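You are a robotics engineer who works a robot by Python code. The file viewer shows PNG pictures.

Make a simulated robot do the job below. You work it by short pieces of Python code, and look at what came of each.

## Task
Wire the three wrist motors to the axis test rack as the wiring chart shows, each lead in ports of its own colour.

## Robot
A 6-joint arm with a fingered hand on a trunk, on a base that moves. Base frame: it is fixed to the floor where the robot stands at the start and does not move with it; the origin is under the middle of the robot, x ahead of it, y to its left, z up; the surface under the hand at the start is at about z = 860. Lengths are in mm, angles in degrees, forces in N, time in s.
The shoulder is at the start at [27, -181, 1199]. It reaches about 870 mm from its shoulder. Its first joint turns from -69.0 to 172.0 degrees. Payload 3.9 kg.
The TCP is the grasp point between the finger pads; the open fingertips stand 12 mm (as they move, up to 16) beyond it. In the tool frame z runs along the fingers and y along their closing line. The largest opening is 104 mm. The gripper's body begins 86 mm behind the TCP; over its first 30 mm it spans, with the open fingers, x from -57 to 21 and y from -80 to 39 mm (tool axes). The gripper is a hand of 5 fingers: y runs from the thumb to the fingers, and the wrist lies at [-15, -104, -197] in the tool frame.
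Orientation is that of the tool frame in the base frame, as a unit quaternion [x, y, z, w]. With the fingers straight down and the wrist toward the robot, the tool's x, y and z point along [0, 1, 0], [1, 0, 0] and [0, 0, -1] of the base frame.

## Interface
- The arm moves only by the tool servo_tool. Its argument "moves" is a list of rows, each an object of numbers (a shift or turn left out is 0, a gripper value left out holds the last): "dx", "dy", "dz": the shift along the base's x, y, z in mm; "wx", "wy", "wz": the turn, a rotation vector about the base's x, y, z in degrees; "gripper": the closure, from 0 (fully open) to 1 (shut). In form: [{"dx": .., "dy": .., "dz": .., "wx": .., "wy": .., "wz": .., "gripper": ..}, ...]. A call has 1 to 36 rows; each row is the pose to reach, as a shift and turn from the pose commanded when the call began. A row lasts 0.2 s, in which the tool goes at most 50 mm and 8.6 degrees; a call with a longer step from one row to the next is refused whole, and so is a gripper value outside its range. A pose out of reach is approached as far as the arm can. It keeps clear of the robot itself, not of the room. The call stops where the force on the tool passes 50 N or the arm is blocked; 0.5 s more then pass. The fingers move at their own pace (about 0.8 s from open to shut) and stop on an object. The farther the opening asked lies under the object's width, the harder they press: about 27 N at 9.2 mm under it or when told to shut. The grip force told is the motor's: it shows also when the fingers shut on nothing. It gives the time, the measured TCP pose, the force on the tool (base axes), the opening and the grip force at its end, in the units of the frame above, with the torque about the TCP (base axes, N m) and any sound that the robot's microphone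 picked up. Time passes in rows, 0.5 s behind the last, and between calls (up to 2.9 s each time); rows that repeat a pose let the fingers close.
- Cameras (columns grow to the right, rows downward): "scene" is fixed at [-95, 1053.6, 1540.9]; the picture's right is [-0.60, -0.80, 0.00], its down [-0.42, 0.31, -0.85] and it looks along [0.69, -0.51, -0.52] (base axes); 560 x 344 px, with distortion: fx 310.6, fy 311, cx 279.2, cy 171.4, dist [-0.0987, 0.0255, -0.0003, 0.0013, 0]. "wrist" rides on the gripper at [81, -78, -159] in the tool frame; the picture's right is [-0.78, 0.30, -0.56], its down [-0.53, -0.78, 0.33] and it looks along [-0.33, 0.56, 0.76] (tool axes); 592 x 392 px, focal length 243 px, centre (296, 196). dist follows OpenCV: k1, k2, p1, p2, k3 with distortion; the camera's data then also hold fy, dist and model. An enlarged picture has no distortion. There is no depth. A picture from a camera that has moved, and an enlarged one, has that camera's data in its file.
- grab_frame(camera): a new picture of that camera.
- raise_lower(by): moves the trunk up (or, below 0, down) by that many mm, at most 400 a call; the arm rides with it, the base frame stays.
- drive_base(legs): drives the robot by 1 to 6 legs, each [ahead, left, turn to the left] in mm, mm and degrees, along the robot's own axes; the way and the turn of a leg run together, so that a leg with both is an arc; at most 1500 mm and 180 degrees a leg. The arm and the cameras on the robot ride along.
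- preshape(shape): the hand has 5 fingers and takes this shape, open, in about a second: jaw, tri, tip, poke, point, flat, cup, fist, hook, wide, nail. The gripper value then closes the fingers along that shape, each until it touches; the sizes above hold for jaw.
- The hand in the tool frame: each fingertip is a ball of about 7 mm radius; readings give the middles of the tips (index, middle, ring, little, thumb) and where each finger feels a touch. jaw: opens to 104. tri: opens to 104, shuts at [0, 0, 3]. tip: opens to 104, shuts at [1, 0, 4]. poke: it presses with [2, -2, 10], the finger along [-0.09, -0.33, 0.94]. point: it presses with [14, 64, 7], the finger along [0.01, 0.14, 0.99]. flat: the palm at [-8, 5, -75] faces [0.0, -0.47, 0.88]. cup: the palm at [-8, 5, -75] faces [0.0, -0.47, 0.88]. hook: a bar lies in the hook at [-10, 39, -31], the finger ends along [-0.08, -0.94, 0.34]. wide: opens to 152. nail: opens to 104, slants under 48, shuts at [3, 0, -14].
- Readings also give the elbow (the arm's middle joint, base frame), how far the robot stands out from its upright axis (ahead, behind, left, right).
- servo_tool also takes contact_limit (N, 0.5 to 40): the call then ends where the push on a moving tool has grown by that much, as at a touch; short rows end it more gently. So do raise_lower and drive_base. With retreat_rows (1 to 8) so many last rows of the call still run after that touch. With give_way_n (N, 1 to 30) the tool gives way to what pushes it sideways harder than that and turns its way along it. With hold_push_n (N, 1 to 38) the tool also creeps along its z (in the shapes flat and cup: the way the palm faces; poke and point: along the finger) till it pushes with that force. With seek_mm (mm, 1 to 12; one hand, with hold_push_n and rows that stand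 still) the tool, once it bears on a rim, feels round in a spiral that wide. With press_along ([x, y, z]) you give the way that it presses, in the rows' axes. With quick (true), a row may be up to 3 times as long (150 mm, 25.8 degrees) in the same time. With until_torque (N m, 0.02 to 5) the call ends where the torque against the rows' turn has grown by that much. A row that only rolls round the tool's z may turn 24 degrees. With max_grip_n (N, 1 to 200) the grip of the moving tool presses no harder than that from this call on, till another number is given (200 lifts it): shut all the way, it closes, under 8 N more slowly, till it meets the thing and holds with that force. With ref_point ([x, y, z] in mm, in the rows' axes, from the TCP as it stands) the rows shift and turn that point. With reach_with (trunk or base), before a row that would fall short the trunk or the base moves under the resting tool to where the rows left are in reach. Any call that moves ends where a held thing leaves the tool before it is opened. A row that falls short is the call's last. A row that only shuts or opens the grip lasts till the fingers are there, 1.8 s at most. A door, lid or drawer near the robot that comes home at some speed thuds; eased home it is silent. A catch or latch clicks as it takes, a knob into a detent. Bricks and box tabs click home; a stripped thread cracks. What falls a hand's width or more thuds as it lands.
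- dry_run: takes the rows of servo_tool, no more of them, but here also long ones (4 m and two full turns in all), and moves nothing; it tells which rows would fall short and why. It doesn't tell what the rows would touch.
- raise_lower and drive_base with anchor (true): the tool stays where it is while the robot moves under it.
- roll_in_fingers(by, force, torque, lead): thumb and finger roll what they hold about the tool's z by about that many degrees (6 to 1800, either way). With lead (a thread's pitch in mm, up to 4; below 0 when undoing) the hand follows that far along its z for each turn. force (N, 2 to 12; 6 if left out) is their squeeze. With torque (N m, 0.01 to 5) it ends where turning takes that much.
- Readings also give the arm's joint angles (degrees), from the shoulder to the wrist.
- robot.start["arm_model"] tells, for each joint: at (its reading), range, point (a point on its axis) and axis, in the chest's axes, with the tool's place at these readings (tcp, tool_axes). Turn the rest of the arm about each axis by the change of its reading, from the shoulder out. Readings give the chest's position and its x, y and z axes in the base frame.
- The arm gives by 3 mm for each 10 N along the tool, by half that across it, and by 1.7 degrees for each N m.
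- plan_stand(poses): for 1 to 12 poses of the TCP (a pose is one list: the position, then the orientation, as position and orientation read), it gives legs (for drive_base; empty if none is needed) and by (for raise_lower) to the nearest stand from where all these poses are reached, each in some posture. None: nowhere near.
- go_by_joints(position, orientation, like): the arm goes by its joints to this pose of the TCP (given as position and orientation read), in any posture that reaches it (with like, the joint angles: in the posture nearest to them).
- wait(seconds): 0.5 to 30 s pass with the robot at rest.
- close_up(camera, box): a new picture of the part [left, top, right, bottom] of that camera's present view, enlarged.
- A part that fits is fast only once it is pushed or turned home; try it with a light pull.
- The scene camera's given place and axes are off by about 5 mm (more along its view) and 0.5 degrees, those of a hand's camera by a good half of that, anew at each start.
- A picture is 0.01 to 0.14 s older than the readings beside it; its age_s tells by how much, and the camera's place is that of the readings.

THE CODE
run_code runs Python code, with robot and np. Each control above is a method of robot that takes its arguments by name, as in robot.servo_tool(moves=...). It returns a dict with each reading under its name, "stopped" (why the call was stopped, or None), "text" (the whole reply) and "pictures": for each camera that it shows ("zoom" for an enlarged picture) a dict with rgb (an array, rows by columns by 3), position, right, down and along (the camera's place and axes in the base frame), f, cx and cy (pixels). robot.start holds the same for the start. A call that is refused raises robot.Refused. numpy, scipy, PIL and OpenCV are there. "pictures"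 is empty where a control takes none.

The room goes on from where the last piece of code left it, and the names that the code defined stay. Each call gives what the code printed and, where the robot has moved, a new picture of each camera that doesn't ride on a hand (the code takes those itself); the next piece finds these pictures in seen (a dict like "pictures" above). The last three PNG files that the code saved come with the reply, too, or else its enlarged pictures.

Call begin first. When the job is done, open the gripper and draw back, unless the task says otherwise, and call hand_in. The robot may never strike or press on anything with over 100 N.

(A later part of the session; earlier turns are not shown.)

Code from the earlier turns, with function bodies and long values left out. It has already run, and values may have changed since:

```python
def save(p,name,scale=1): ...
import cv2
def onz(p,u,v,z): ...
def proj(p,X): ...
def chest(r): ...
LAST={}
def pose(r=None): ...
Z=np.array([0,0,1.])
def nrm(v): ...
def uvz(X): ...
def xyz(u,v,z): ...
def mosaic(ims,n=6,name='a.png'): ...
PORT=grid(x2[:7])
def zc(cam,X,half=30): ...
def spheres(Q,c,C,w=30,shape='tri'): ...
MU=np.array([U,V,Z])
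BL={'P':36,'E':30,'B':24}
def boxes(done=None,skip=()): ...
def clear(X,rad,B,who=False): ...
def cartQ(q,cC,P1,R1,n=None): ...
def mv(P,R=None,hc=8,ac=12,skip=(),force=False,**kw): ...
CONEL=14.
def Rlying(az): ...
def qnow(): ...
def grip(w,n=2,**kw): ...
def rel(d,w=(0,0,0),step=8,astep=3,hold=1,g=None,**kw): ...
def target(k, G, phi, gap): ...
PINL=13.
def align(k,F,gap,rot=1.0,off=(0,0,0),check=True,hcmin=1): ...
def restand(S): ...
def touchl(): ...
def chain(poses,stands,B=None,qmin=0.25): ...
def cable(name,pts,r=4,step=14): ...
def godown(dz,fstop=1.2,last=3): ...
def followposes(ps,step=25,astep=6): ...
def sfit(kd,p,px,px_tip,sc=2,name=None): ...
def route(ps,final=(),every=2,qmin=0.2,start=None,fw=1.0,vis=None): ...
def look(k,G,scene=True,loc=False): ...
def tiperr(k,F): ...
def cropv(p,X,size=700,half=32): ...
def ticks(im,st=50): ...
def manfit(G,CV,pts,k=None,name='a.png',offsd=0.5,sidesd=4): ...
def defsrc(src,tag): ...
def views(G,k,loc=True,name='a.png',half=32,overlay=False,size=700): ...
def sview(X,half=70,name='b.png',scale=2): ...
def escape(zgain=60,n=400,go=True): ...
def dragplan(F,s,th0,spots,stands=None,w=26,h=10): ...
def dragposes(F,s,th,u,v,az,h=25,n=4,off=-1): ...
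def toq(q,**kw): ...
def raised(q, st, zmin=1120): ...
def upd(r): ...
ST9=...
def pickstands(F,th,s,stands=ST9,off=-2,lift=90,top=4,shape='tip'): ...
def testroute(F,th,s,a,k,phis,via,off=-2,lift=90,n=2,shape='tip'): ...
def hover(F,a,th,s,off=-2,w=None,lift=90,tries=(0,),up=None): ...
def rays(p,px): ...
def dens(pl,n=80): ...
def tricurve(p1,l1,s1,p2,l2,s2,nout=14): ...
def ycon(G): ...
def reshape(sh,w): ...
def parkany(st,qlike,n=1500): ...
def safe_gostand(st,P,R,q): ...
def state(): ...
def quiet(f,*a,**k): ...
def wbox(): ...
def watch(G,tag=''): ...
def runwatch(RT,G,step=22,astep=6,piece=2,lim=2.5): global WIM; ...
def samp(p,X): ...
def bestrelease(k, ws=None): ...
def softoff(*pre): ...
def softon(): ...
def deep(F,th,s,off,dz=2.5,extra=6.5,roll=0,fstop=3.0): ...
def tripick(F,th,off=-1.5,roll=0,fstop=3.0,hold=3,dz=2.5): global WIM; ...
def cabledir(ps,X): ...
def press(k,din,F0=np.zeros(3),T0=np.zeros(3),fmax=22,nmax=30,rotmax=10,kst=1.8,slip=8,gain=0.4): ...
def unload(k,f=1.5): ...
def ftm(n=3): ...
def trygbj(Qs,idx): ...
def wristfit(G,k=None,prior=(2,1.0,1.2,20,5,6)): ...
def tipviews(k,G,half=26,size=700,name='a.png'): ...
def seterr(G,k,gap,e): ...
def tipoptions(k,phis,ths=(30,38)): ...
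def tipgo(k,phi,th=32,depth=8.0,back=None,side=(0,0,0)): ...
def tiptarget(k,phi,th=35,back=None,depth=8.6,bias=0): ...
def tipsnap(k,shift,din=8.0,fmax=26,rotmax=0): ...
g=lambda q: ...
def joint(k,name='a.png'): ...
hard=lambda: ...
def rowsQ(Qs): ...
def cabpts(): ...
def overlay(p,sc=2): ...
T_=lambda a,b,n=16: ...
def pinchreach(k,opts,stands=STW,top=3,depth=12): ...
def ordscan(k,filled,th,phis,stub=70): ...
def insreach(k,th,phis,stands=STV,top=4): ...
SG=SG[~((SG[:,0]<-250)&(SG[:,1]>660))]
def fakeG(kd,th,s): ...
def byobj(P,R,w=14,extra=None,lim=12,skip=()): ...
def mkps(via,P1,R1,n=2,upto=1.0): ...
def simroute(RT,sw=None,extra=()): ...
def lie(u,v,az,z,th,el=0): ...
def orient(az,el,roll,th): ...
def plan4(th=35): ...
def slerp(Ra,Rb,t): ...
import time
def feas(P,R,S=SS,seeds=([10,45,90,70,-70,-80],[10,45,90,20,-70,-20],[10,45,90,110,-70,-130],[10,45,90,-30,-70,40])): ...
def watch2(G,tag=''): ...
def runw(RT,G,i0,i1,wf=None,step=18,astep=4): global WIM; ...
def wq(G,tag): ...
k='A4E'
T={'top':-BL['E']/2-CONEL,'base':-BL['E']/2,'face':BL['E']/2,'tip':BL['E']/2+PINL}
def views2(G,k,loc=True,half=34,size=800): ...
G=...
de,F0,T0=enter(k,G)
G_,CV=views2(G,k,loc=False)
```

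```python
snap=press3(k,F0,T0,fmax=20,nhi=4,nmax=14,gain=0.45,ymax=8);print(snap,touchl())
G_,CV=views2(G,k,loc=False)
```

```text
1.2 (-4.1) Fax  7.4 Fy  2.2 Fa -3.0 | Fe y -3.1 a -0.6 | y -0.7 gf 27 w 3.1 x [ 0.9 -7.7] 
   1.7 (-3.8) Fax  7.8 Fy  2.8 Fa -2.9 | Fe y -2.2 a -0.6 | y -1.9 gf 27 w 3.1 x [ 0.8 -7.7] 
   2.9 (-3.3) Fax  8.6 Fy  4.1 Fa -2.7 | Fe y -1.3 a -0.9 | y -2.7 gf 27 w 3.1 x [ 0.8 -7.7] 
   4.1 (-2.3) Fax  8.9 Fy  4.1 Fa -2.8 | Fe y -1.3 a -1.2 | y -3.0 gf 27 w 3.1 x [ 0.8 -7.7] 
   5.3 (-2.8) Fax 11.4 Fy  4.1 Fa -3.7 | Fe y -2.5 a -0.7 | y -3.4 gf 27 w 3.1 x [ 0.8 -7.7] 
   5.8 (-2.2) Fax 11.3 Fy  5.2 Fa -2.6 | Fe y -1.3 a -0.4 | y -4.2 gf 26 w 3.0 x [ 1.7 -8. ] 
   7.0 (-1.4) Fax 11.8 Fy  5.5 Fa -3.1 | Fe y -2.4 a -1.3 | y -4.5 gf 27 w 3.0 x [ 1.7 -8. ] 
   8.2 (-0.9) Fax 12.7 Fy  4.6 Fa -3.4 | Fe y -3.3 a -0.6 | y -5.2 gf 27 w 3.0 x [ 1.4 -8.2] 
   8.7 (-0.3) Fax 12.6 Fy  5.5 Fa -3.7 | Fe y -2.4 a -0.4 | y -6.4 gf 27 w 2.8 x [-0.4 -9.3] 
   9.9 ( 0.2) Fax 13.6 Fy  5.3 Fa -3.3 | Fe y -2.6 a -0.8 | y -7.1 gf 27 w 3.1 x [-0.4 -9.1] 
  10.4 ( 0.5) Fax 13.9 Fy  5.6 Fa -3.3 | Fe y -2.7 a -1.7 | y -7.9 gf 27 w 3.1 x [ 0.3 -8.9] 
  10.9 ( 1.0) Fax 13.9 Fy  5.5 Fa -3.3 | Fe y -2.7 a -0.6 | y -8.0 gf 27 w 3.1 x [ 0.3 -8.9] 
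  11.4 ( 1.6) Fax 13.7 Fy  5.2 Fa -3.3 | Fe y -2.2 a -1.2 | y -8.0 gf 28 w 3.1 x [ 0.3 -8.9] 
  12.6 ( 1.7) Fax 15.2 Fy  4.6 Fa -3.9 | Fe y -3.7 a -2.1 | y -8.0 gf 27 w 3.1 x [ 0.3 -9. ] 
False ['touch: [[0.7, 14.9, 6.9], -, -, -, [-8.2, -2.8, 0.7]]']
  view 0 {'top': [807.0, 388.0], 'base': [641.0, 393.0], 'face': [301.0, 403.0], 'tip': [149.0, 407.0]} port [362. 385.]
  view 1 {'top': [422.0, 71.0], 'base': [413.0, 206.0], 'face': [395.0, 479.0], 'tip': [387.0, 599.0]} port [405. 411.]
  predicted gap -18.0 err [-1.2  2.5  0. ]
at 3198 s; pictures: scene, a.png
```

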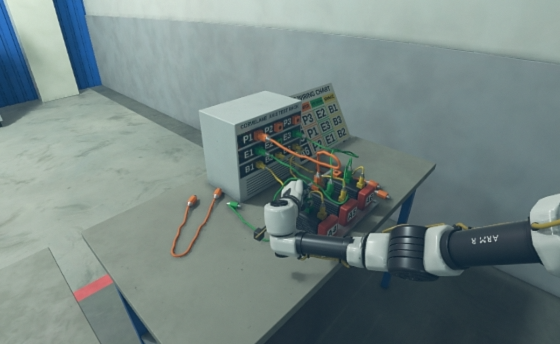

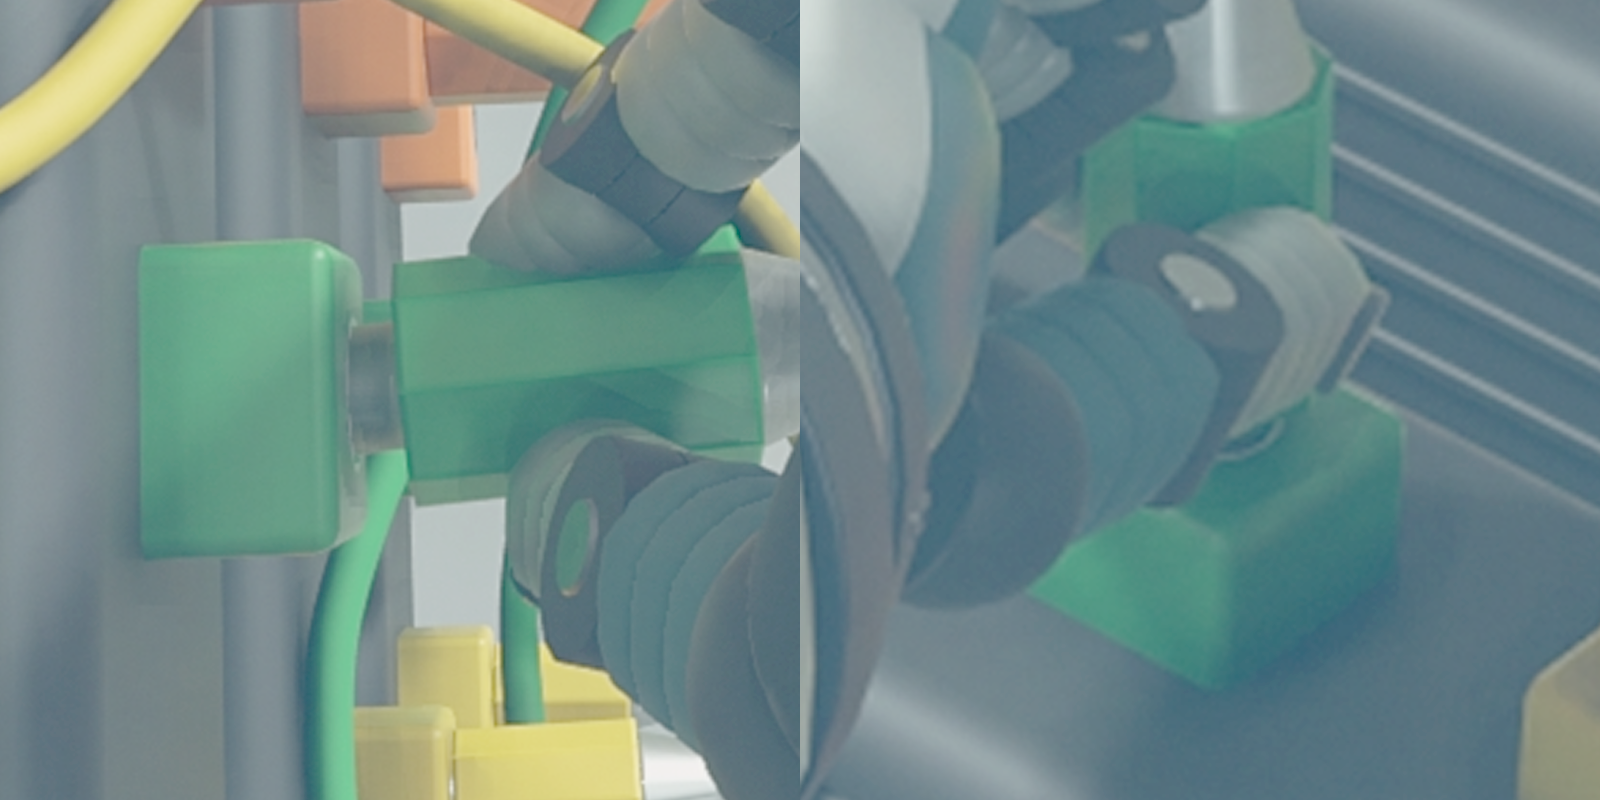

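```python
snap=press3(k,F0,T0,fmax=21,nhi=4,nmax=14,gain=0.45,ymax=5);print(snap,touchl())
G_,CV=views2(G,k,loc=False)
```

```text
0.5 (-10.2) Fax 15.0 Fy  5.6 Fa -3.1 | Fe y -3.4 a  1.1 | y -1.2 gf 27 w 3.1 x [-0.3 -8.7] 
   1.0 (-9.5) Fax 14.7 Fy  5.9 Fa -3.2 | Fe y -3.6 a -0.3 | y -2.3 gf 27 w 3.1 x [-0.2 -8.7] 
   1.5 (-5.9) Fax 10.3 Fy  6.0 Fa -2.5 | Fe y -1.9 a -1.9 | y -3.5 gf 28 w 3.6 x [-0.2 -7.5] ['heard: snap']
   2.7 (-4.8) Fax 10.5 Fy  6.4 Fa -2.8 | Fe y -1.7 a -0.7 | y -4.0 gf 27 w 3.6 x [-0.7 -7.5] 
   3.9 (-4.7) Fax 12.1 Fy  6.2 Fa -2.8 | Fe y -1.2 a -0.8 | y -4.4 gf 27 w 3.6 x [-0.7 -7.5] 
   4.3 (-4.6) Fax 12.5 Fy  6.2 Fa -2.6 | Fe y -1.6 a -0.5 | y -4.6 gf 27 w 3.7 x [-0.7 -7.5] 
   4.7 (-5.0) Fax 13.5 Fy  5.8 Fa -2.8 | Fe y -2.9 a -0.8 | y -4.9 gf 27 w 3.7 x [-0.7 -7.5] 
   5.1 (-5.1) Fax 14.2 Fy  5.9 Fa -2.7 | Fe y -3.3 a -0.3 | y -5.0 gf 27 w 3.7 x [-0.7 -7.5] 
True ['touch: [[-0.3, 18.3, 5.7], -, -, -, [-6.0, 0.1, 0.5]]']
  view 0 {'top': [807.0, 388.0], 'base': [641.0, 393.0], 'face': [301.0, 403.0], 'tip': [149.0, 407.0]} port [408. 342.]
  view 1 {'top': [423.0, 73.0], 'base': [413.0, 207.0], 'face': [395.0, 479.0], 'tip': [386.0, 598.0]} port [384. 350.]
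  predicted gap -22.0 err [-4.7  3.9  0. ]
at 3213 s; pictures: scene, a.png
```

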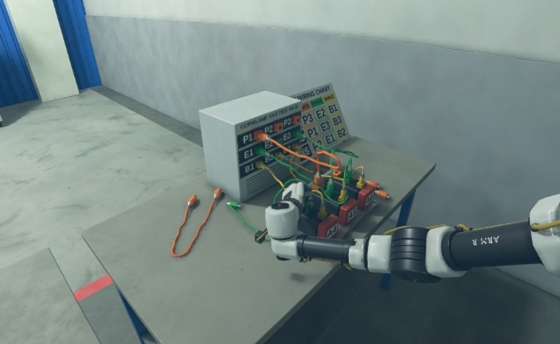

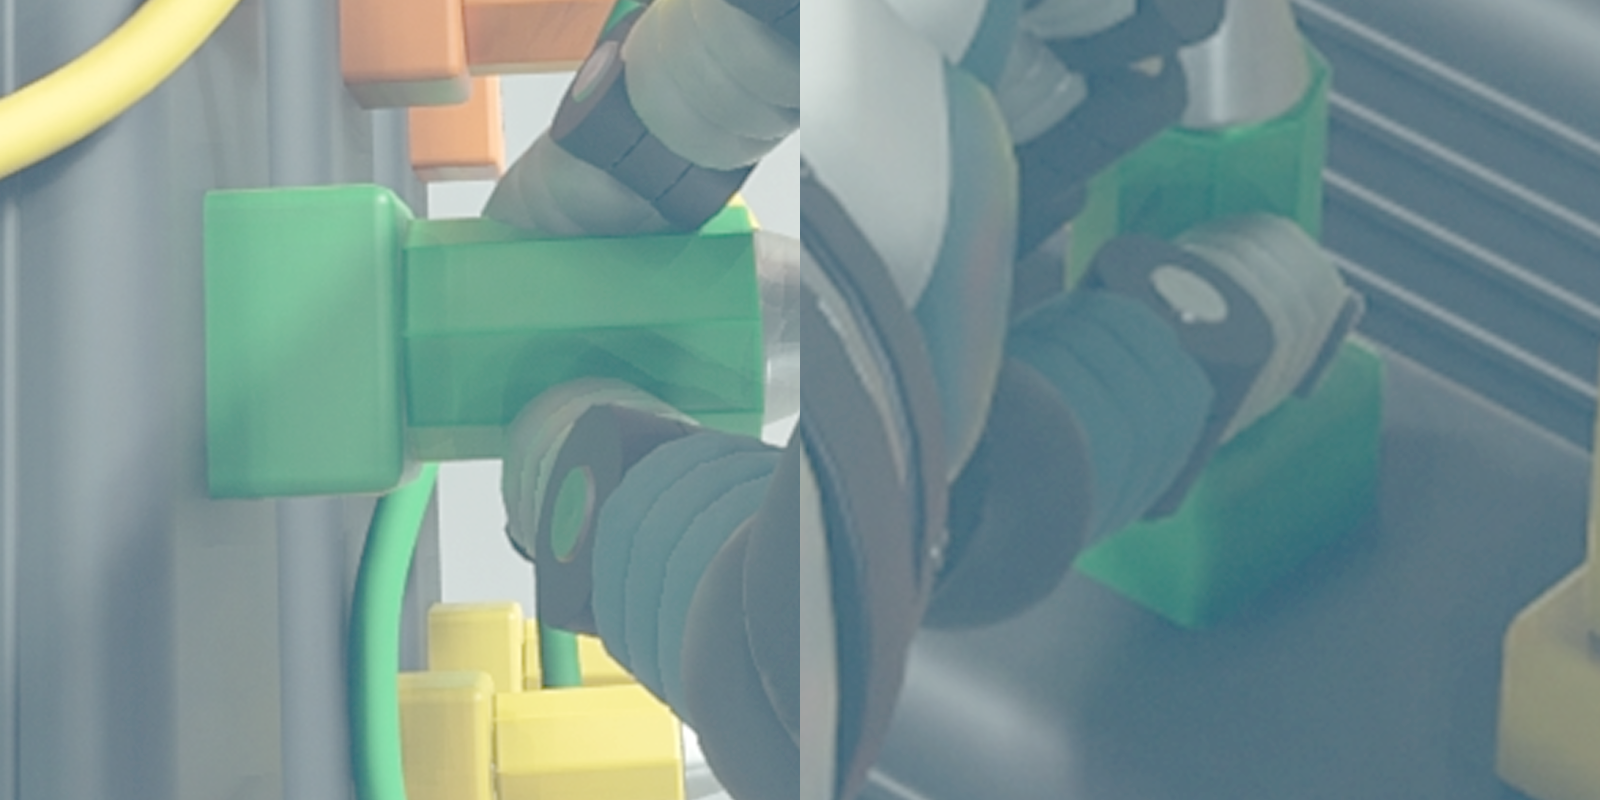

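```python
ok=letgo(k,F0,T0);print(ok,state())
G_,CV=views2(G,k,loc=False)
```

```text
  unloaded [0.7 2.6 0.4] gf 27.0 w 3.7 I [ 0.4 18.7  6.1] M [ -7.6  -2.  -59.4] T [-5.5 -4.9  0.6]
  pull: cmd 3.0 moved [ 1.5 -0.5  0.8] F [ 0.5  2.1 -4.2]
  pull held True
  re-pressed [4.6 0.  7.7]
  unloaded [1.2 3.3 0.1] gf 27.0 w 3.3 I [ 0.8 15.6  5.8] M [ -7.6  -2.  -59.4] T [-6.2 -6.1  0.7]
  open [0.4 0.  0.2] []
True gf 0.1 w 29.4 I [ 0.1 20.9  2.5] M [ -8.5  -4.4 -45.9] T [  0.  -22.3   2.7]
  view 0 {'top': [807.0, 388.0], 'base': [641.0, 393.0], 'face': [301.0, 403.0], 'tip': [149.0, 407.0]} port [401. 343.]
  view 1 {'top': [419.0, 68.0], 'base': [411.0, 204.0], 'face': [395.0, 480.0], 'tip': [388.0, 601.0]} port [367. 369.]
  predicted gap -21.5 err [-4.9  1.5  0. ]
at 3237 s; pictures: scene, a.png
```

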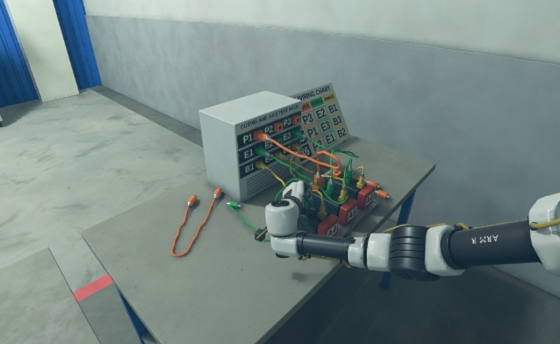

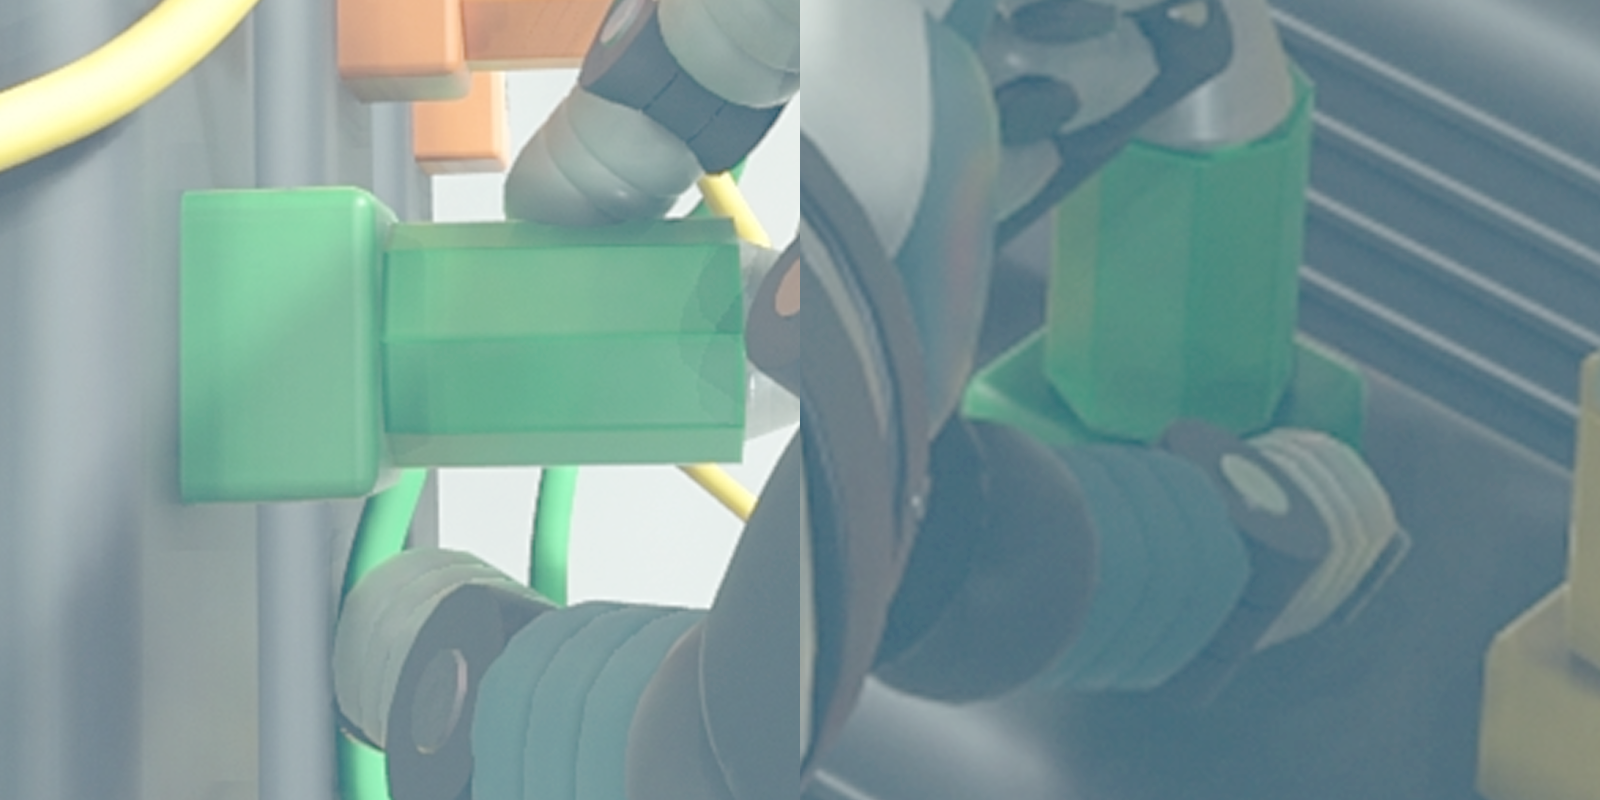

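```python
P0,R0_=pose();y=nrm(R0_[:,1]*[1,1,0]);rel(y*4+Z*4,hold=1)
a_=nrm(R0_[:,2]*[1,1,0])
r=rel(-a_*28+Z*8,step=5,hold=2,contact_limit=3);print(r['stopped'],uvz(LAST['force']),touchl())
r=rel(xyz(-30,35,12),step=8,hold=2,contact_limit=3);print(r['stopped'],uvz(LAST['force']),touchl())
r=rel(xyz(-45,35,20),step=8,hold=2,contact_limit=3);print(r['stopped'],uvz(LAST['force']),touchl(),uvz(pose()[0]),qnow())
softon()
p=robot.close_up(camera='scene',box=[170,150,350,285])['pictures']['zoom'];save(p,'a.png',2)
```

```text
None [ 0.3 -1.5 -0.1] []
None [-0.2  0.7  0. ] []
None [-0.4  0.4  0. ] [] [ 486.7  518.5 1013.5] [  15.4   29.6   74.7  -44.5 -101.4   40.3]
at 3245 s; pictures: scene, a.png
```

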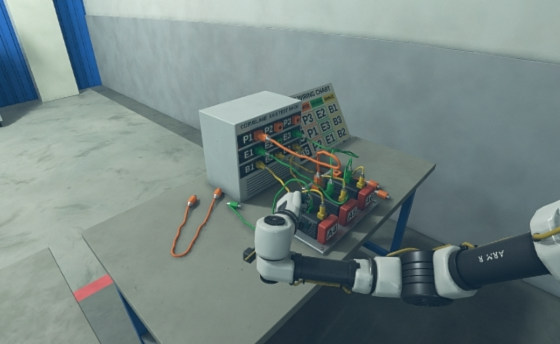

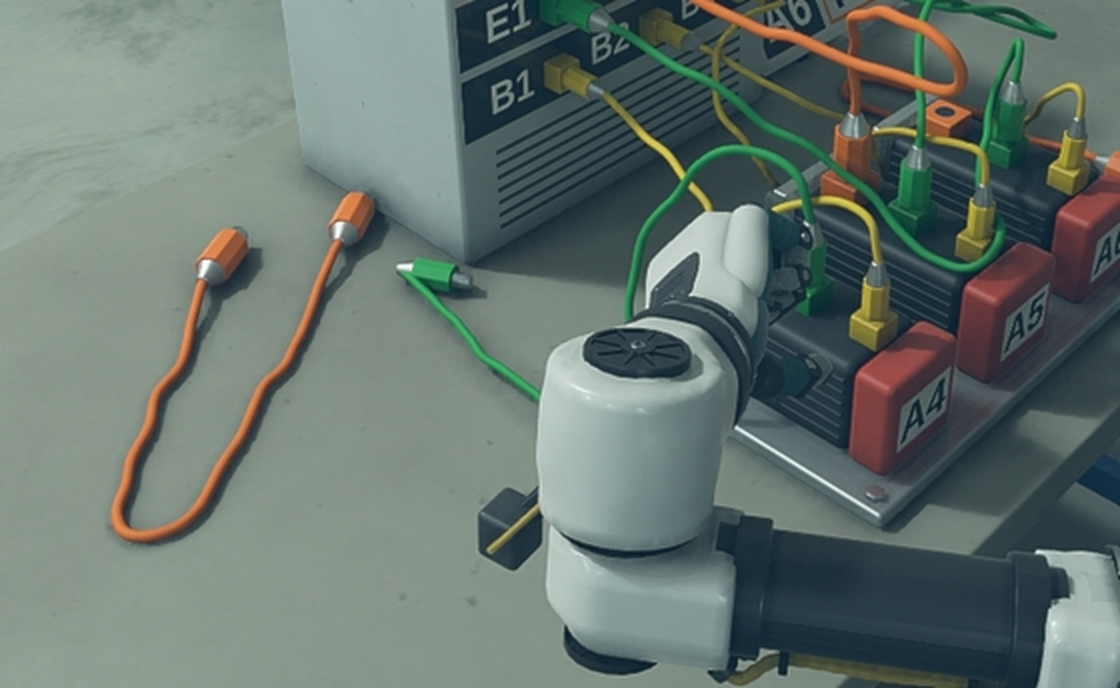

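```python
P0,R0_=pose()
ps=[(xyz(440,520,1060),slerp(R0_,orient(230,-90,90,35),0.5)),(xyz(400,470,1090),orient(230,-90,90,35))]
RT=route(ps,every=1);simroute(RT)
for i in range(2):
    sw=dict(RT['sw'])
    if i in sw: quiet(restand,sw[i])
    followposes(ps[i:i+1],step=30,astep=7)
p=robot.close_up(camera='scene',box=[170,150,350,285])['pictures']['zoom'];save(p,'a.png',2)
```

```text
route 1.05 path 0.41 final 0.96 [(0, [-200.0, 650.0, 42.0, 1200.0]), (1, [-290.0, 650.0, 30.0, 1200.0])] [ 23.  51. 120.  16. -82. -24.]
sw0 arm (119.6, 'table', 9) sv 0.37 mg 9 self 47 [  41.   23.   72.  -58. -106.   22.]
 p0 arm (119.6, 'table', 9) sv 0.29 mg 9 self 44 [  23.   31.  116.  -35. -104.   -9.]
sw1 arm (179.3, 'table', 9) sv 0.32 mg 14 self 17 [ 44.  11.  84. -46. -80. -14.]
 p1 arm (190.1, 'CA5P_8', 19) sv 0.14 mg 24 self 24 [ 23.  51. 120.  16. -82. -24.]
follow: hand 77 arm 120 self 48 sv 0.28 mg 8
follow: hand 96 arm 190 self 28 sv 0.16 mg 25
at 3262 s; pictures: scene, a.png
```

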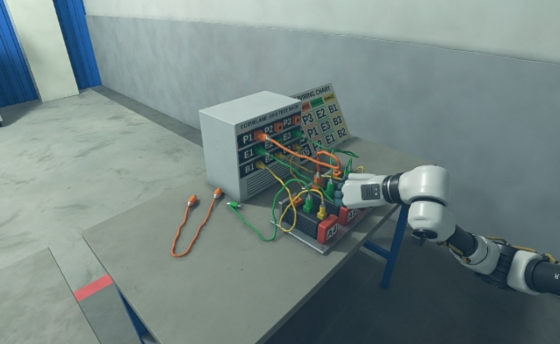

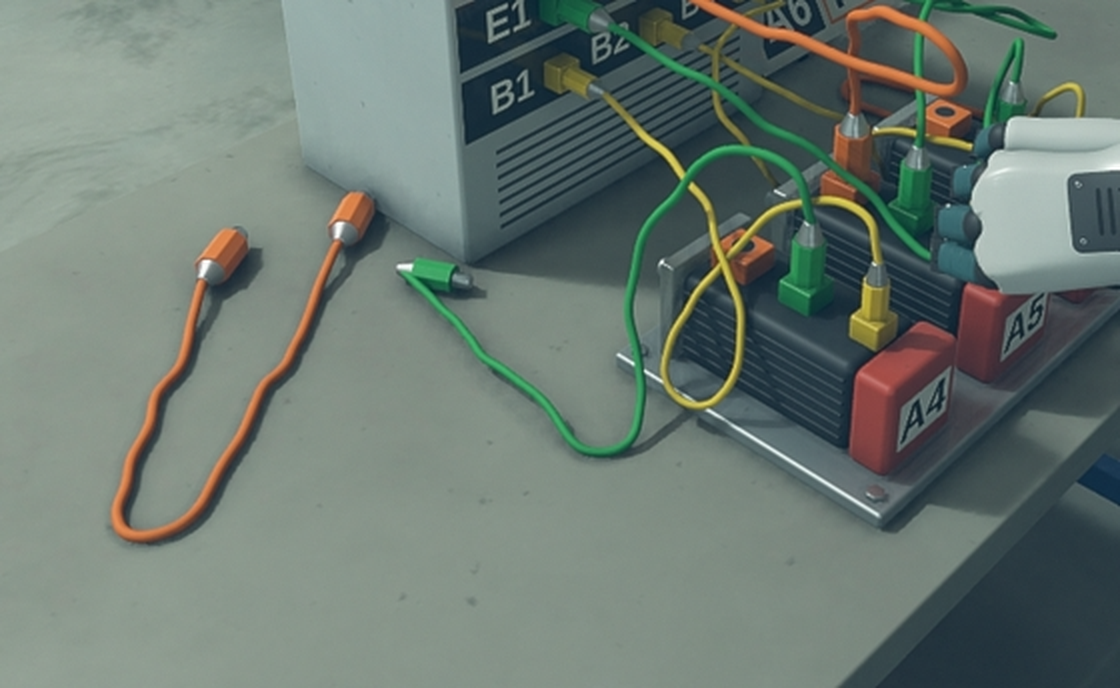

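```python
X=onz(p,435/2,275/2,870);print(uvz(X),uvz(onz(p,595/2,455/2,863)),uvz(onz(p,352/2,212/2,872)),uvz(onz(p,225/2,250/2,872)),uvz(onz(p,135/2,538/2,864)))
F=sfit('E',p,(435,275),(465,281),name='c.png');pp=sview(X,16,'a.png')
```

```text
[809.5 523.6 870. ] [604.  567.6 863. ] [912.8 517.9 872. ] [941.3 610.2 872. ] [749.6 798.2 864. ]
plug [818.7 510.8 870. ] (175.7, -8.7) off [0. 0. 0.] cost 66
at 3262 s; pictures: c.png, a.png
```

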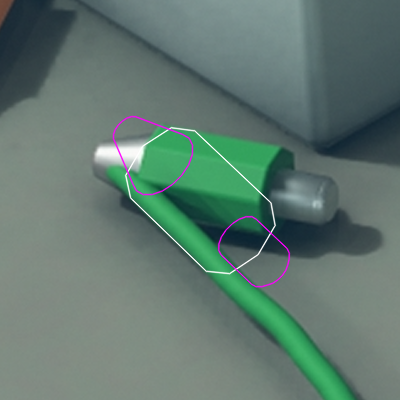

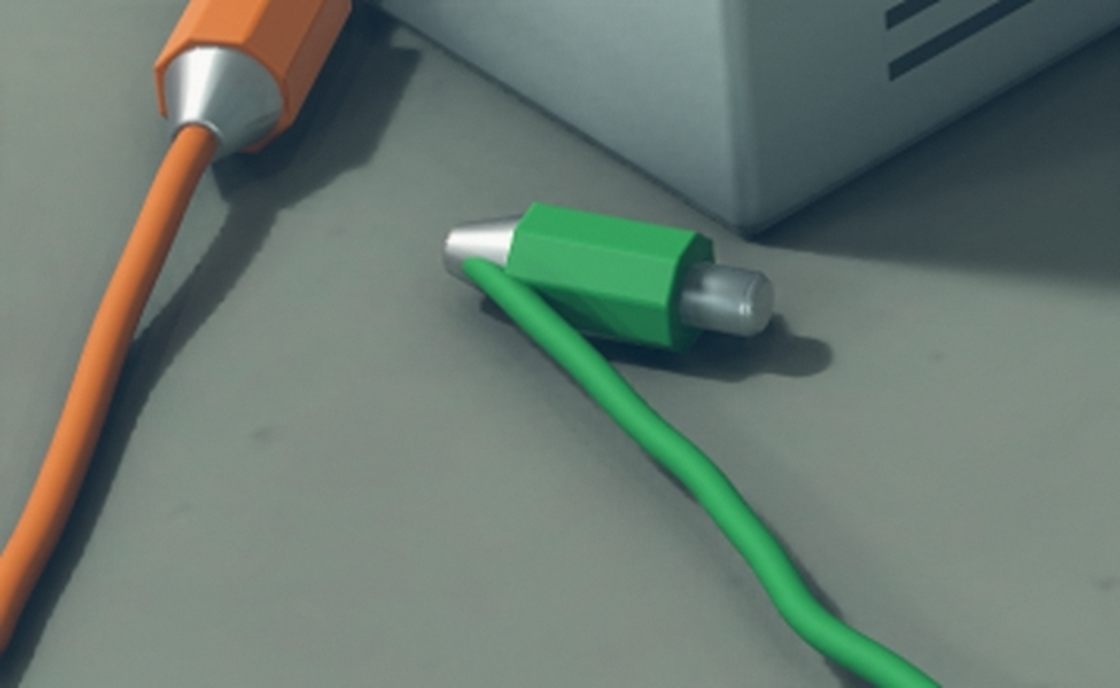

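```python
for px in ((405,275),(440,310),(485,360),(545,410),(595,455),(630,430)): print(uvz(onz(p,px[0]/2,px[1]/2,863)))
cable('A4E',[(556,417,1000),(562,424,1035),(580,445,1052),(603,480,1030),(610,520,960),(600,555,880),(604,568,863),(690,560,863),(833,535,866)],r=8)
im=overlay(p) if 0 else None
```

```text
[832.6 532.8 863. ]
[783.5 541.3 863. ]
[720.8 555.  863. ]
[656.1 560.9 863. ]
[604.  567.6 863. ]
[603.7 536.9 863. ]
at 3262 s; pictures: none, as the robot has not moved
```

```python
k='E2'
for phi in (0,15,30,45,60): print(phi,byobj(*target(k,fakeG('E',28,1),phi,-13),skip=(k,),lim=25))
STS=[tuple(s) for s in SG[(SG[:,1]>=350)&(SG[:,3]>=1270)].tolist()];print(len(STS),len(ST9))
t0=time.time()
for (u,v,az) in ((740,600,-30),(740,600,0),(740,600,-60)):
    Fx=dict(kd='E',c=xyz(u,v,870),R=Rlying(az));print(u,v,az);A,P,R=pickstands(Fx,28,1,off=-4,lift=120,top=5);print(round(time.time()-t0))
```

```text
0 {}
15 {'P2': (24.4, 'P2', 11)}
30 {'P2': (23.2, 'P2', 10), 'CA5E': (19.1, 'CA5E_22', 5)}
45 {'P2': (22.0, 'P2', 10), 'CA5E': (6.0, 'CA5E_22', 6), 'plugE3': (17.2, 'plugE3', 6)}
60 {'P2': (21.8, 'P2', 10), 'CA5E': (-10.2, 'CA5E_22', 7), 'plugE3': (2.5, 'plugE3', 7)}
496 150
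740 600 -30
th 28 s 1 (4.2, 'CA4E_16', 1) 0
1
740 600 0
th 28 s 1 (2.0, 'CA4E_16', 1) 32
    (-40, 800, 30, 1270) 0.69 [44.0, 19.0, 39.0, -31.0, -74.0, 124.0]
    (20, 800, 15, 1270) 0.69 [43.0, 2.0, 44.0, -43.0, -75.0, 121.0]
    (20, 650, 15, 1270) 0.68 [53.0, -4.0, 41.0, 134.0, 83.0, -61.0]
    (-40, 650, 42, 1270) 0.64 [43.0, 18.0, 40.0, -32.0, -83.0, 133.0]
    (20, 725, 15, 1270) 0.65 [46.0, 4.0, 56.0, 141.0, 84.0, -70.0]
2
740 600 -60
th 28 s 1 (15.7, 'CA4E_16', 0) 0
3
at 3262 s; pictures: none, as the robot has not moved
```

```python
def tippose(u,v,az,th,z=867.5):
    R=orient(az,0,0,th);return xyz(u,v,z)-R@np.array([0.5,0,4.]),R
softoff('A4E')
for az,th in ((30,15),(60,10),(90,5),(120,0)):
    pp=[tippose(725,525,az,th),tippose(660,610,az,th),tippose(560,660,az,th)]
    A=chain([(pp[0][0]+Z*120,pp[0][1])]+pp+[(pp[2][0]+Z*120,pp[2][1])],STS[::2]);softon()
    print(az,th,[byobj(*x,w=0,lim=20,skip=('table',)) for x in pp],len(A),[(a['st'],round(float(a['qual']),2),a['qs'][1].round().astype(int).tolist()) for a in A[:4]]);softoff('A4E')
softon()
```

```text
30 15 [{'CA4E': (0.5, 'CA4E_17', 9)}, {'CA4E': (-6.2, 'CA4E_10', 28)}, {}] 1 [((-40.0, 800.0, 42.0, 1270.0), 0.26, [9, 65, 60, -151, 65, -90])]
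60 10 [{'CA4E': (-9.7, 'CA4E_7', 46)}, {'CA4E': (7.1, 'CA4E_9', 43)}, {}] 4 [((-110.0, 725.0, 42.0, 1270.0), 0.6, [37, 42, 41, 12, -53, 53]), ((-40.0, 800.0, 30.0, 1270.0), 0.49, [29, 38, 59, 13, -59, 50]), ((-40.0, 725.0, 42.0, 1270.0), 0.31, [8, 50, 74, 19, -63, 72]), ((20.0, 800.0, 30.0, 1270.0), 0.31, [11, 44, 81, 17, -65, 62])]
90 5 [{'CA4E': (-15.5, 'CA4E_6', 47)}, {'CA4E': (10.1, 'CA4E_9', 44)}, {}] 3 [((-40.0, 800.0, 30.0, 1270.0), 0.53, [32, 42, 55, 35, -56, 9]), ((-110.0, 650.0, 42.0, 1270.0), 0.53, [43, 39, 39, 23, -51, 16]), ((-110.0, 725.0, 42.0, 1270.0), 0.46, [42, 45, 34, 33, -48, 7])]
120 0 [{'CA4E': (-0.2, 'CA4E_18', 1)}, {'CA4E': (9.4, 'CA4E_7', 46)}, {}] 2 [((-40.0, 800.0, 30.0, 1270.0), 0.35, [45, 43, 38, 52, -60, -39]), ((-40.0, 725.0, 30.0, 1270.0), 0.35, [40, 37, 51, 44, -61, -26])]
at 3262 s; pictures: none, as the robot has not moved
```

```python
pw=robot.grab_frame(camera='wrist')['pictures']['wrist']; save(pw,'a.png',2); print(uvz(pw['position']))
pts=np.array([(556,417,1000),(562,424,1035),(580,445,1052),(603,480,1030),(610,520,960),(600,555,880),(604,568,863)],float)
print((2*proj(p,pts@MU)).round(),(2*proj(pw,pts@MU)).round())
```

```text
[ 213.7  521.7 1115.4]
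[[819. 201.]
 [807. 154.]
 [763. 133.]
 [694. 173.]
 [640. 291.]
 [613. 427.]
 [594. 455.]] [[495. 463.]
 [543. 465.]
 [577. 441.]
 [567. 389.]
 [502. 322.]
 [420. 260.]
 [408. 242.]]
at 3262 s; pictures: a.png
```

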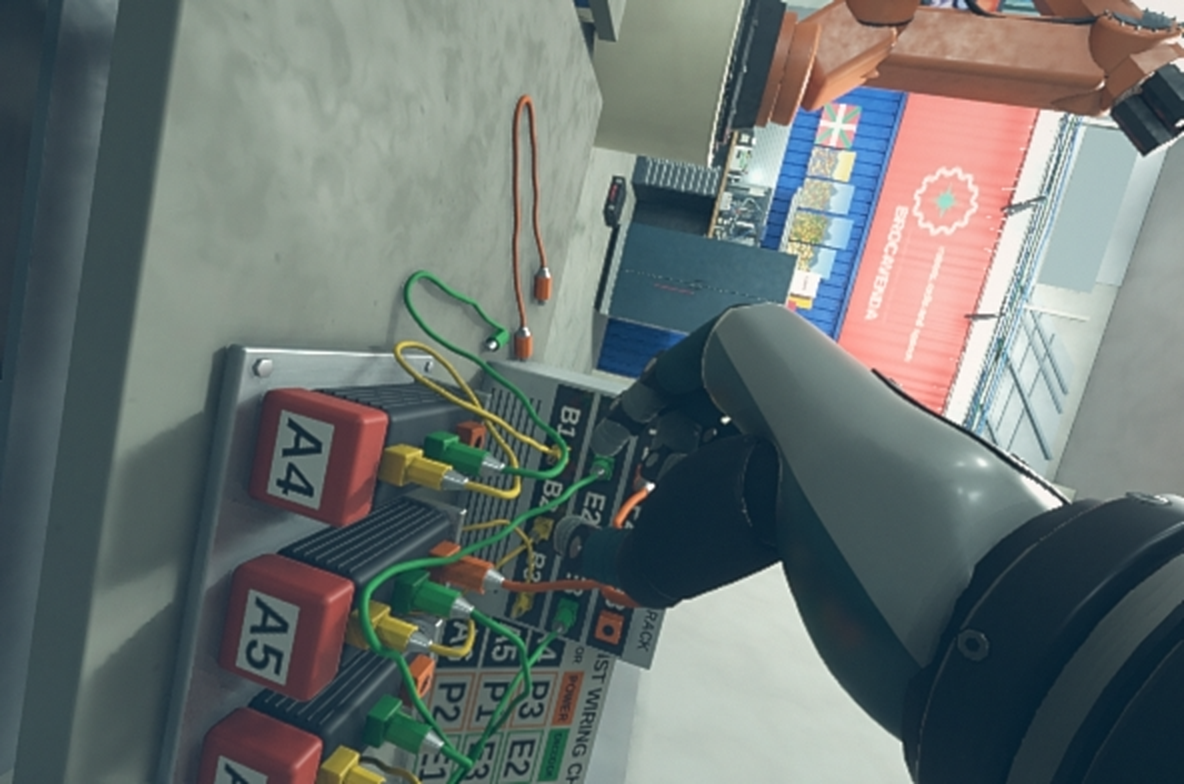

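```python
l1=[(812,220),(804,185),(778,157),(735,148),(700,163),(678,192),(650,222),(634,270),(632,330),(641,385),(633,435),(603,455),(575,443),(545,405),(485,360),(440,310),(405,275)]
l2=[(503,469),(528,473),(552,470),(566,455),(558,435),(530,405),(500,377),(462,350),(430,332),(412,310),(408,288),(420,273),(438,285),(470,302),(487,320),(500,328),(506,333)]
pts=tricurve(p,l1,2,pw,l2,2,nout=18);print(pts.astype(int).tolist())
cable('A4E',pts,r=5)
for az,th in ((45,15),(60,10),(90,5),(120,0)):
    pp=[tippose(735,520,az,th),tippose(690,600,az,th),tippose(600,650,az,th)]
    print(az,th,[byobj(*x,w=0,lim=25,skip=('table',)) for x in pp])
```

```text
miss 5.4 len 708
[[553, 427, 993], [586, 404, 999], [591, 418, 1018], [574, 444, 1038], [612, 443, 1023], [636, 454, 992], [655, 466, 957], [654, 480, 920], [643, 492, 886], [616, 516, 869], [596, 548, 868], [627, 553, 844], [666, 546, 844], [706, 542, 843], [747, 538, 842], [788, 532, 847], [828, 523, 844], [846, 523, 851]]
45 15 [{'CA4E': (-0.7, 'CA4E_11', 44)}, {}, {}]
60 10 [{'CA4E': (4.4, 'CA4E_10', 45)}, {}, {}]
90 5 [{'CA4B': (22.9, 'CA4B_6', 45), 'CA4E': (1.4, 'CA4E_9', 46)}, {}, {}]
120 0 [{'CA4B': (20.3, 'CA4B_6', 46), 'CA4E': (3.6, 'CA4E_7', 47)}, {}, {}]
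at 3262 s; pictures: none, as the robot has not moved
```

```python
cable('A4E',[(556,417,1000),(562,418,1030),(585,435,1040),(612,443,1023),(636,454,992),(655,466,957),(654,480,920),(643,500,886),(610,540,869)],r=5)
az,th=60,10;pp=[tippose(747,527,az,th),tippose(690,600,az,th),tippose(600,650,az,th),tippose(530,670,az,th)]
A=chain([(pp[0][0]+Z*120,pp[0][1])]+pp+[(pp[3][0]+Z*120,pp[3][1])],[s for s in STS if s[1]>=575]);print([(a['st'],round(float(a['qual']),2),a['qs'][1].round().astype(int).tolist()) for a in A[:5]])
a=A[0];grip(0,4,max_grip_n=8);print(state())
travel(a['st'],pp[0][0]+Z*120,pp[0][1],a['qs'][0])
```

```text
[((-40.0, 800.0, 30.0, 1270.0), 0.35, [37, 36, 48, 11, -55, 46]), ((-40.0, 725.0, 42.0, 1340.0), 0.29, [22, 40, 49, 10, -49, 62])]
gf 7.4 w 0.0 I [2.2 2.4 3.6] M [ -9.   -2.6 -54.5] T [-0.5 -7.9  2.1]
stand [ -49.3  797.6   30.1 1270.5]
path n 19 bad 0 hand 98 arm 163 self 151 sv 0.20 uvz [ 686.  526. 1231.] [ 746.  626. 1363.] q [ 78.  38.  51.  -0. -93.  29.]
at [ -49.  798.   30. 1270.] [ 41.9  41.1  61.7  13.9 -73.3  44. ]
at 3282 s; pictures: scene
```

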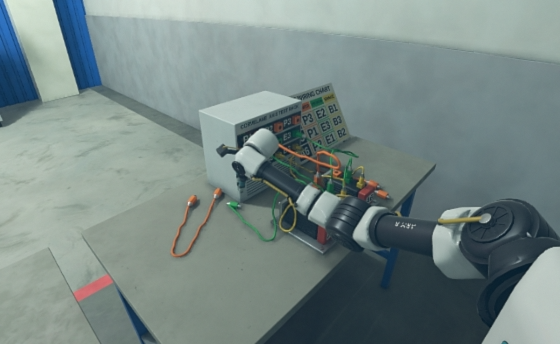

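```python
P0,R0_=pp[0];Q=cartQ(qnow(),chest(LAST),P0,R0_);X,rad=spheres(Q[-1:],*chest(LAST));print(clear(X[0],rad,boxes(),True),byobj(P0,R0_,w=0,lim=25))
softoff('A4E');mv(P0+Z*20,R0_,hc=2,step=20,skip=('table',));softon()
pw=zc('wrist',xyz(760,530,865),90);ps_=zc('scene',xyz(740,540,880),40);mosaic([cv2.resize(pw['rgb'],(900,596)),cv2.resize(ps_['rgb'],(970,596))],name='a.png');print(uvz(LAST['force']))
```

```text
(23.6, 'CA4E_8', 19) {'table': (0.6, 'table', 0), 'CA4E': (15.0, 'CA4E_9', 45)}
[0.2 0.1 0. ]
at 3284 s; pictures: scene, a.png
```

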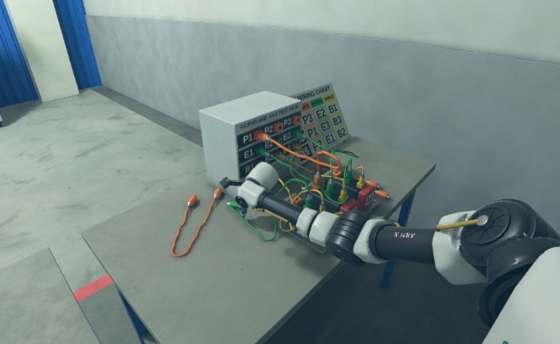

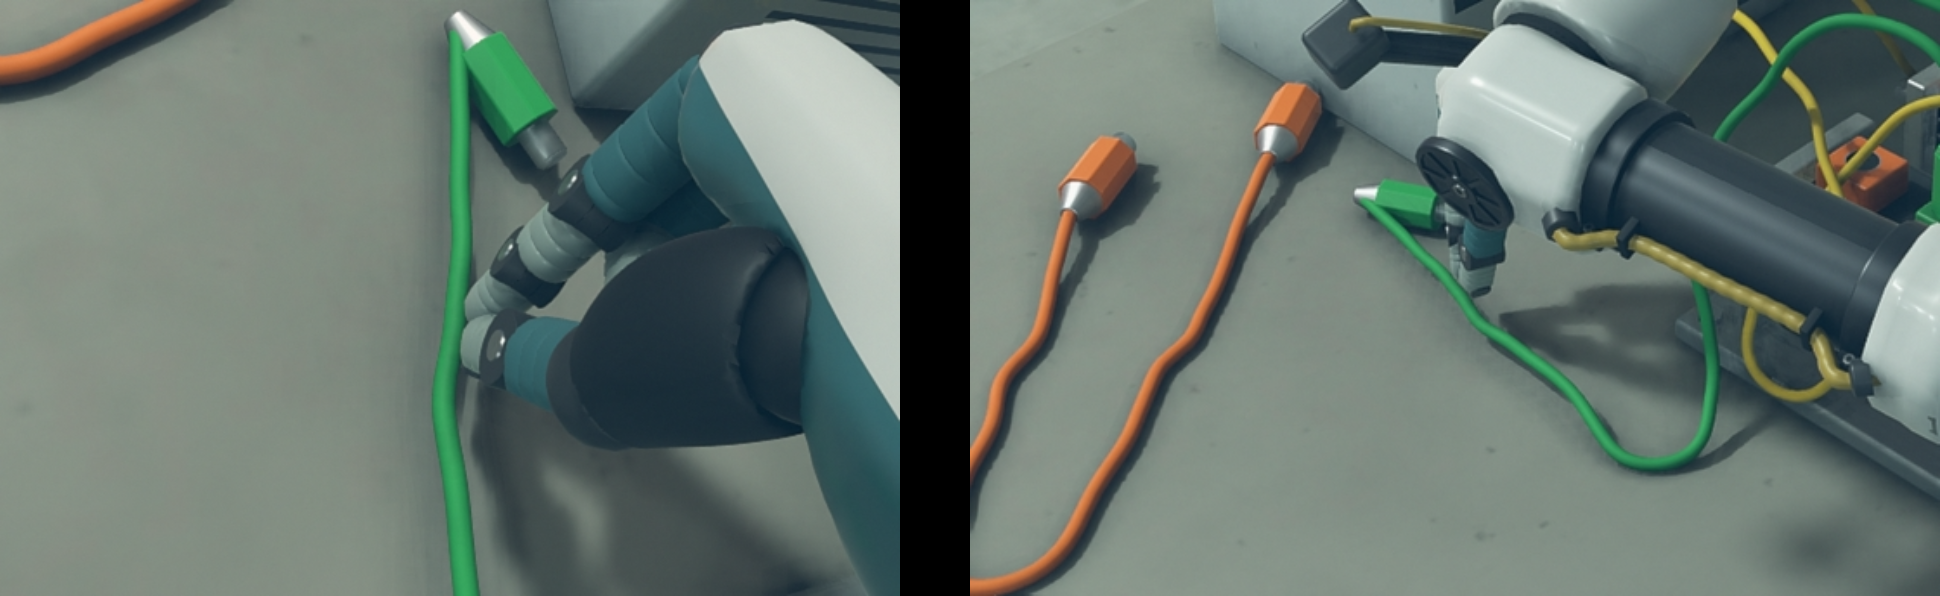

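```python
left=godown(24,fstop=1.2,last=9);z0=pose()[0][2];print(left,z0,LAST['mean force'],pp[0][0][2])
rel([0,0,0.8],hold=1);dz=pose()[0][2]-pp[0][0][2]
softoff('A4E')
for i in (1,2):
    r=mv(pp[i][0]+Z*dz,pp[i][1],hc=-6,step=8,skip=('table',),contact_limit=4);print(r['stopped'],uvz(LAST['force']),uvz(pose()[0]))
    if r['stopped']: break
p=robot.close_up(camera='scene',box=[170,150,350,285])['pictures']['zoom'];pw=robot.grab_frame(camera='wrist')['pictures']['wrist'];mosaic([cv2.resize(pw['rgb'],(900,596)),cv2.resize(p['rgb'],(970,596))],name='a.png')
```

```text
6 875.1 [-0.49, -0.03, 2.44] 871.3524069232153
None [ 0.1 -0.2 -0.6] [688.9 600.2 875.6]
None [ 0.8 -0.8  1.9] [596.3 648.6 875.7]
at 3298 s; pictures: scene, a.png
```

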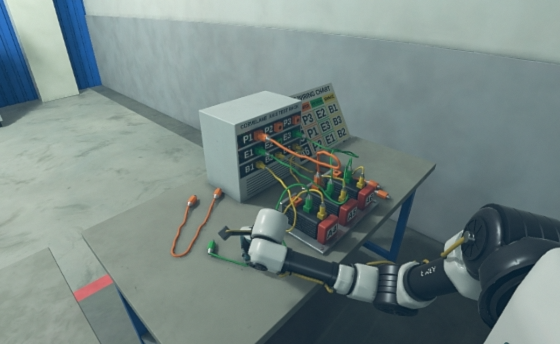

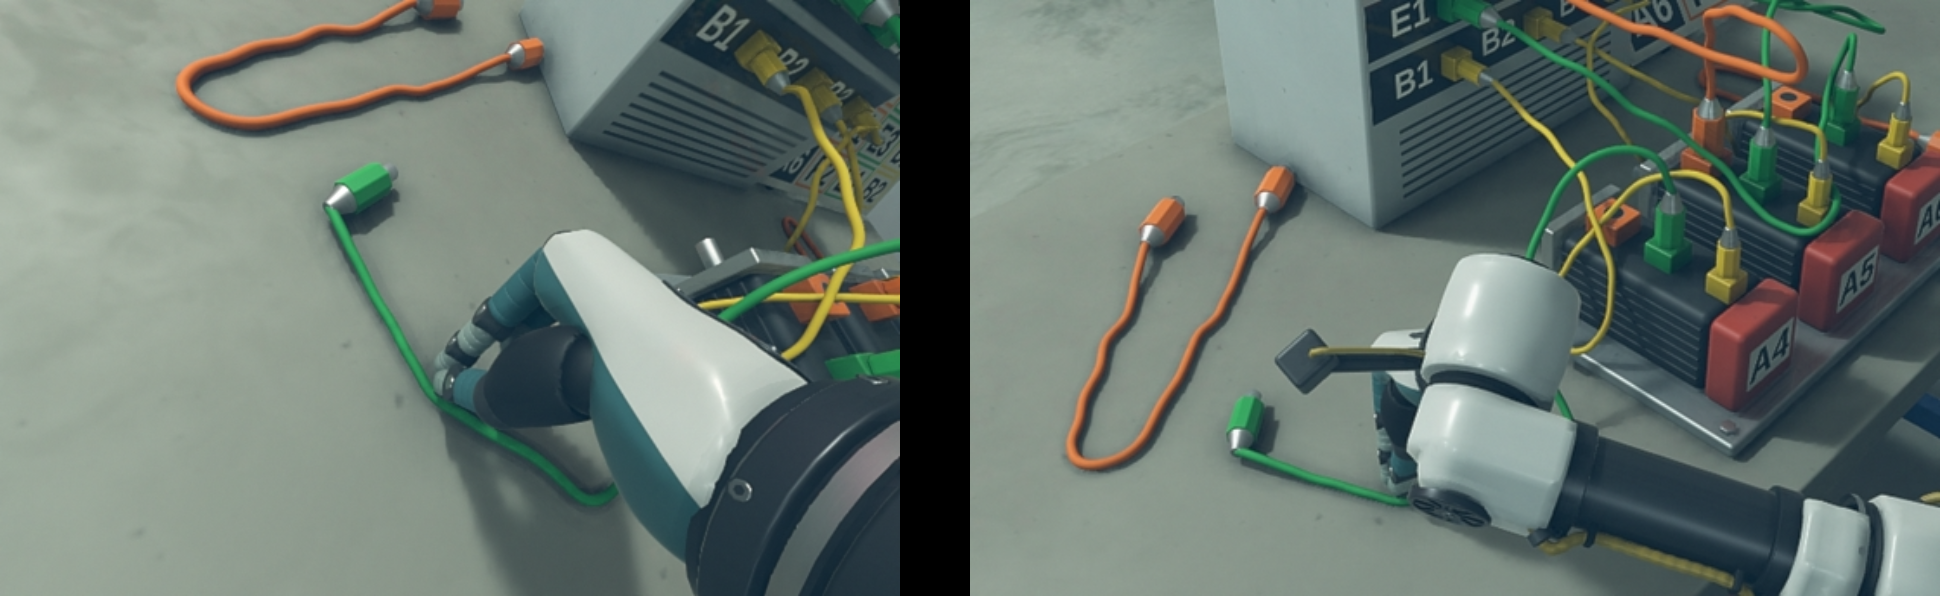

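```python
r=rel(xyz(12,-22,0),step=5,hold=1);r=rel(xyz(0,0,25),step=8,hold=1);mv(pose()[0]+xyz(60,0,70),step=20,hc=0);softon()
pw=robot.grab_frame(camera='wrist')['pictures']['wrist'];p=robot.close_up(camera='scene',box=[170,150,350,285])['pictures']['zoom'];mosaic([cv2.resize(pw['rgb'],(900,596)),cv2.resize(p['rgb'],(970,596))],name='a.png')
```

```text
at 3306 s; pictures: scene, a.png
```

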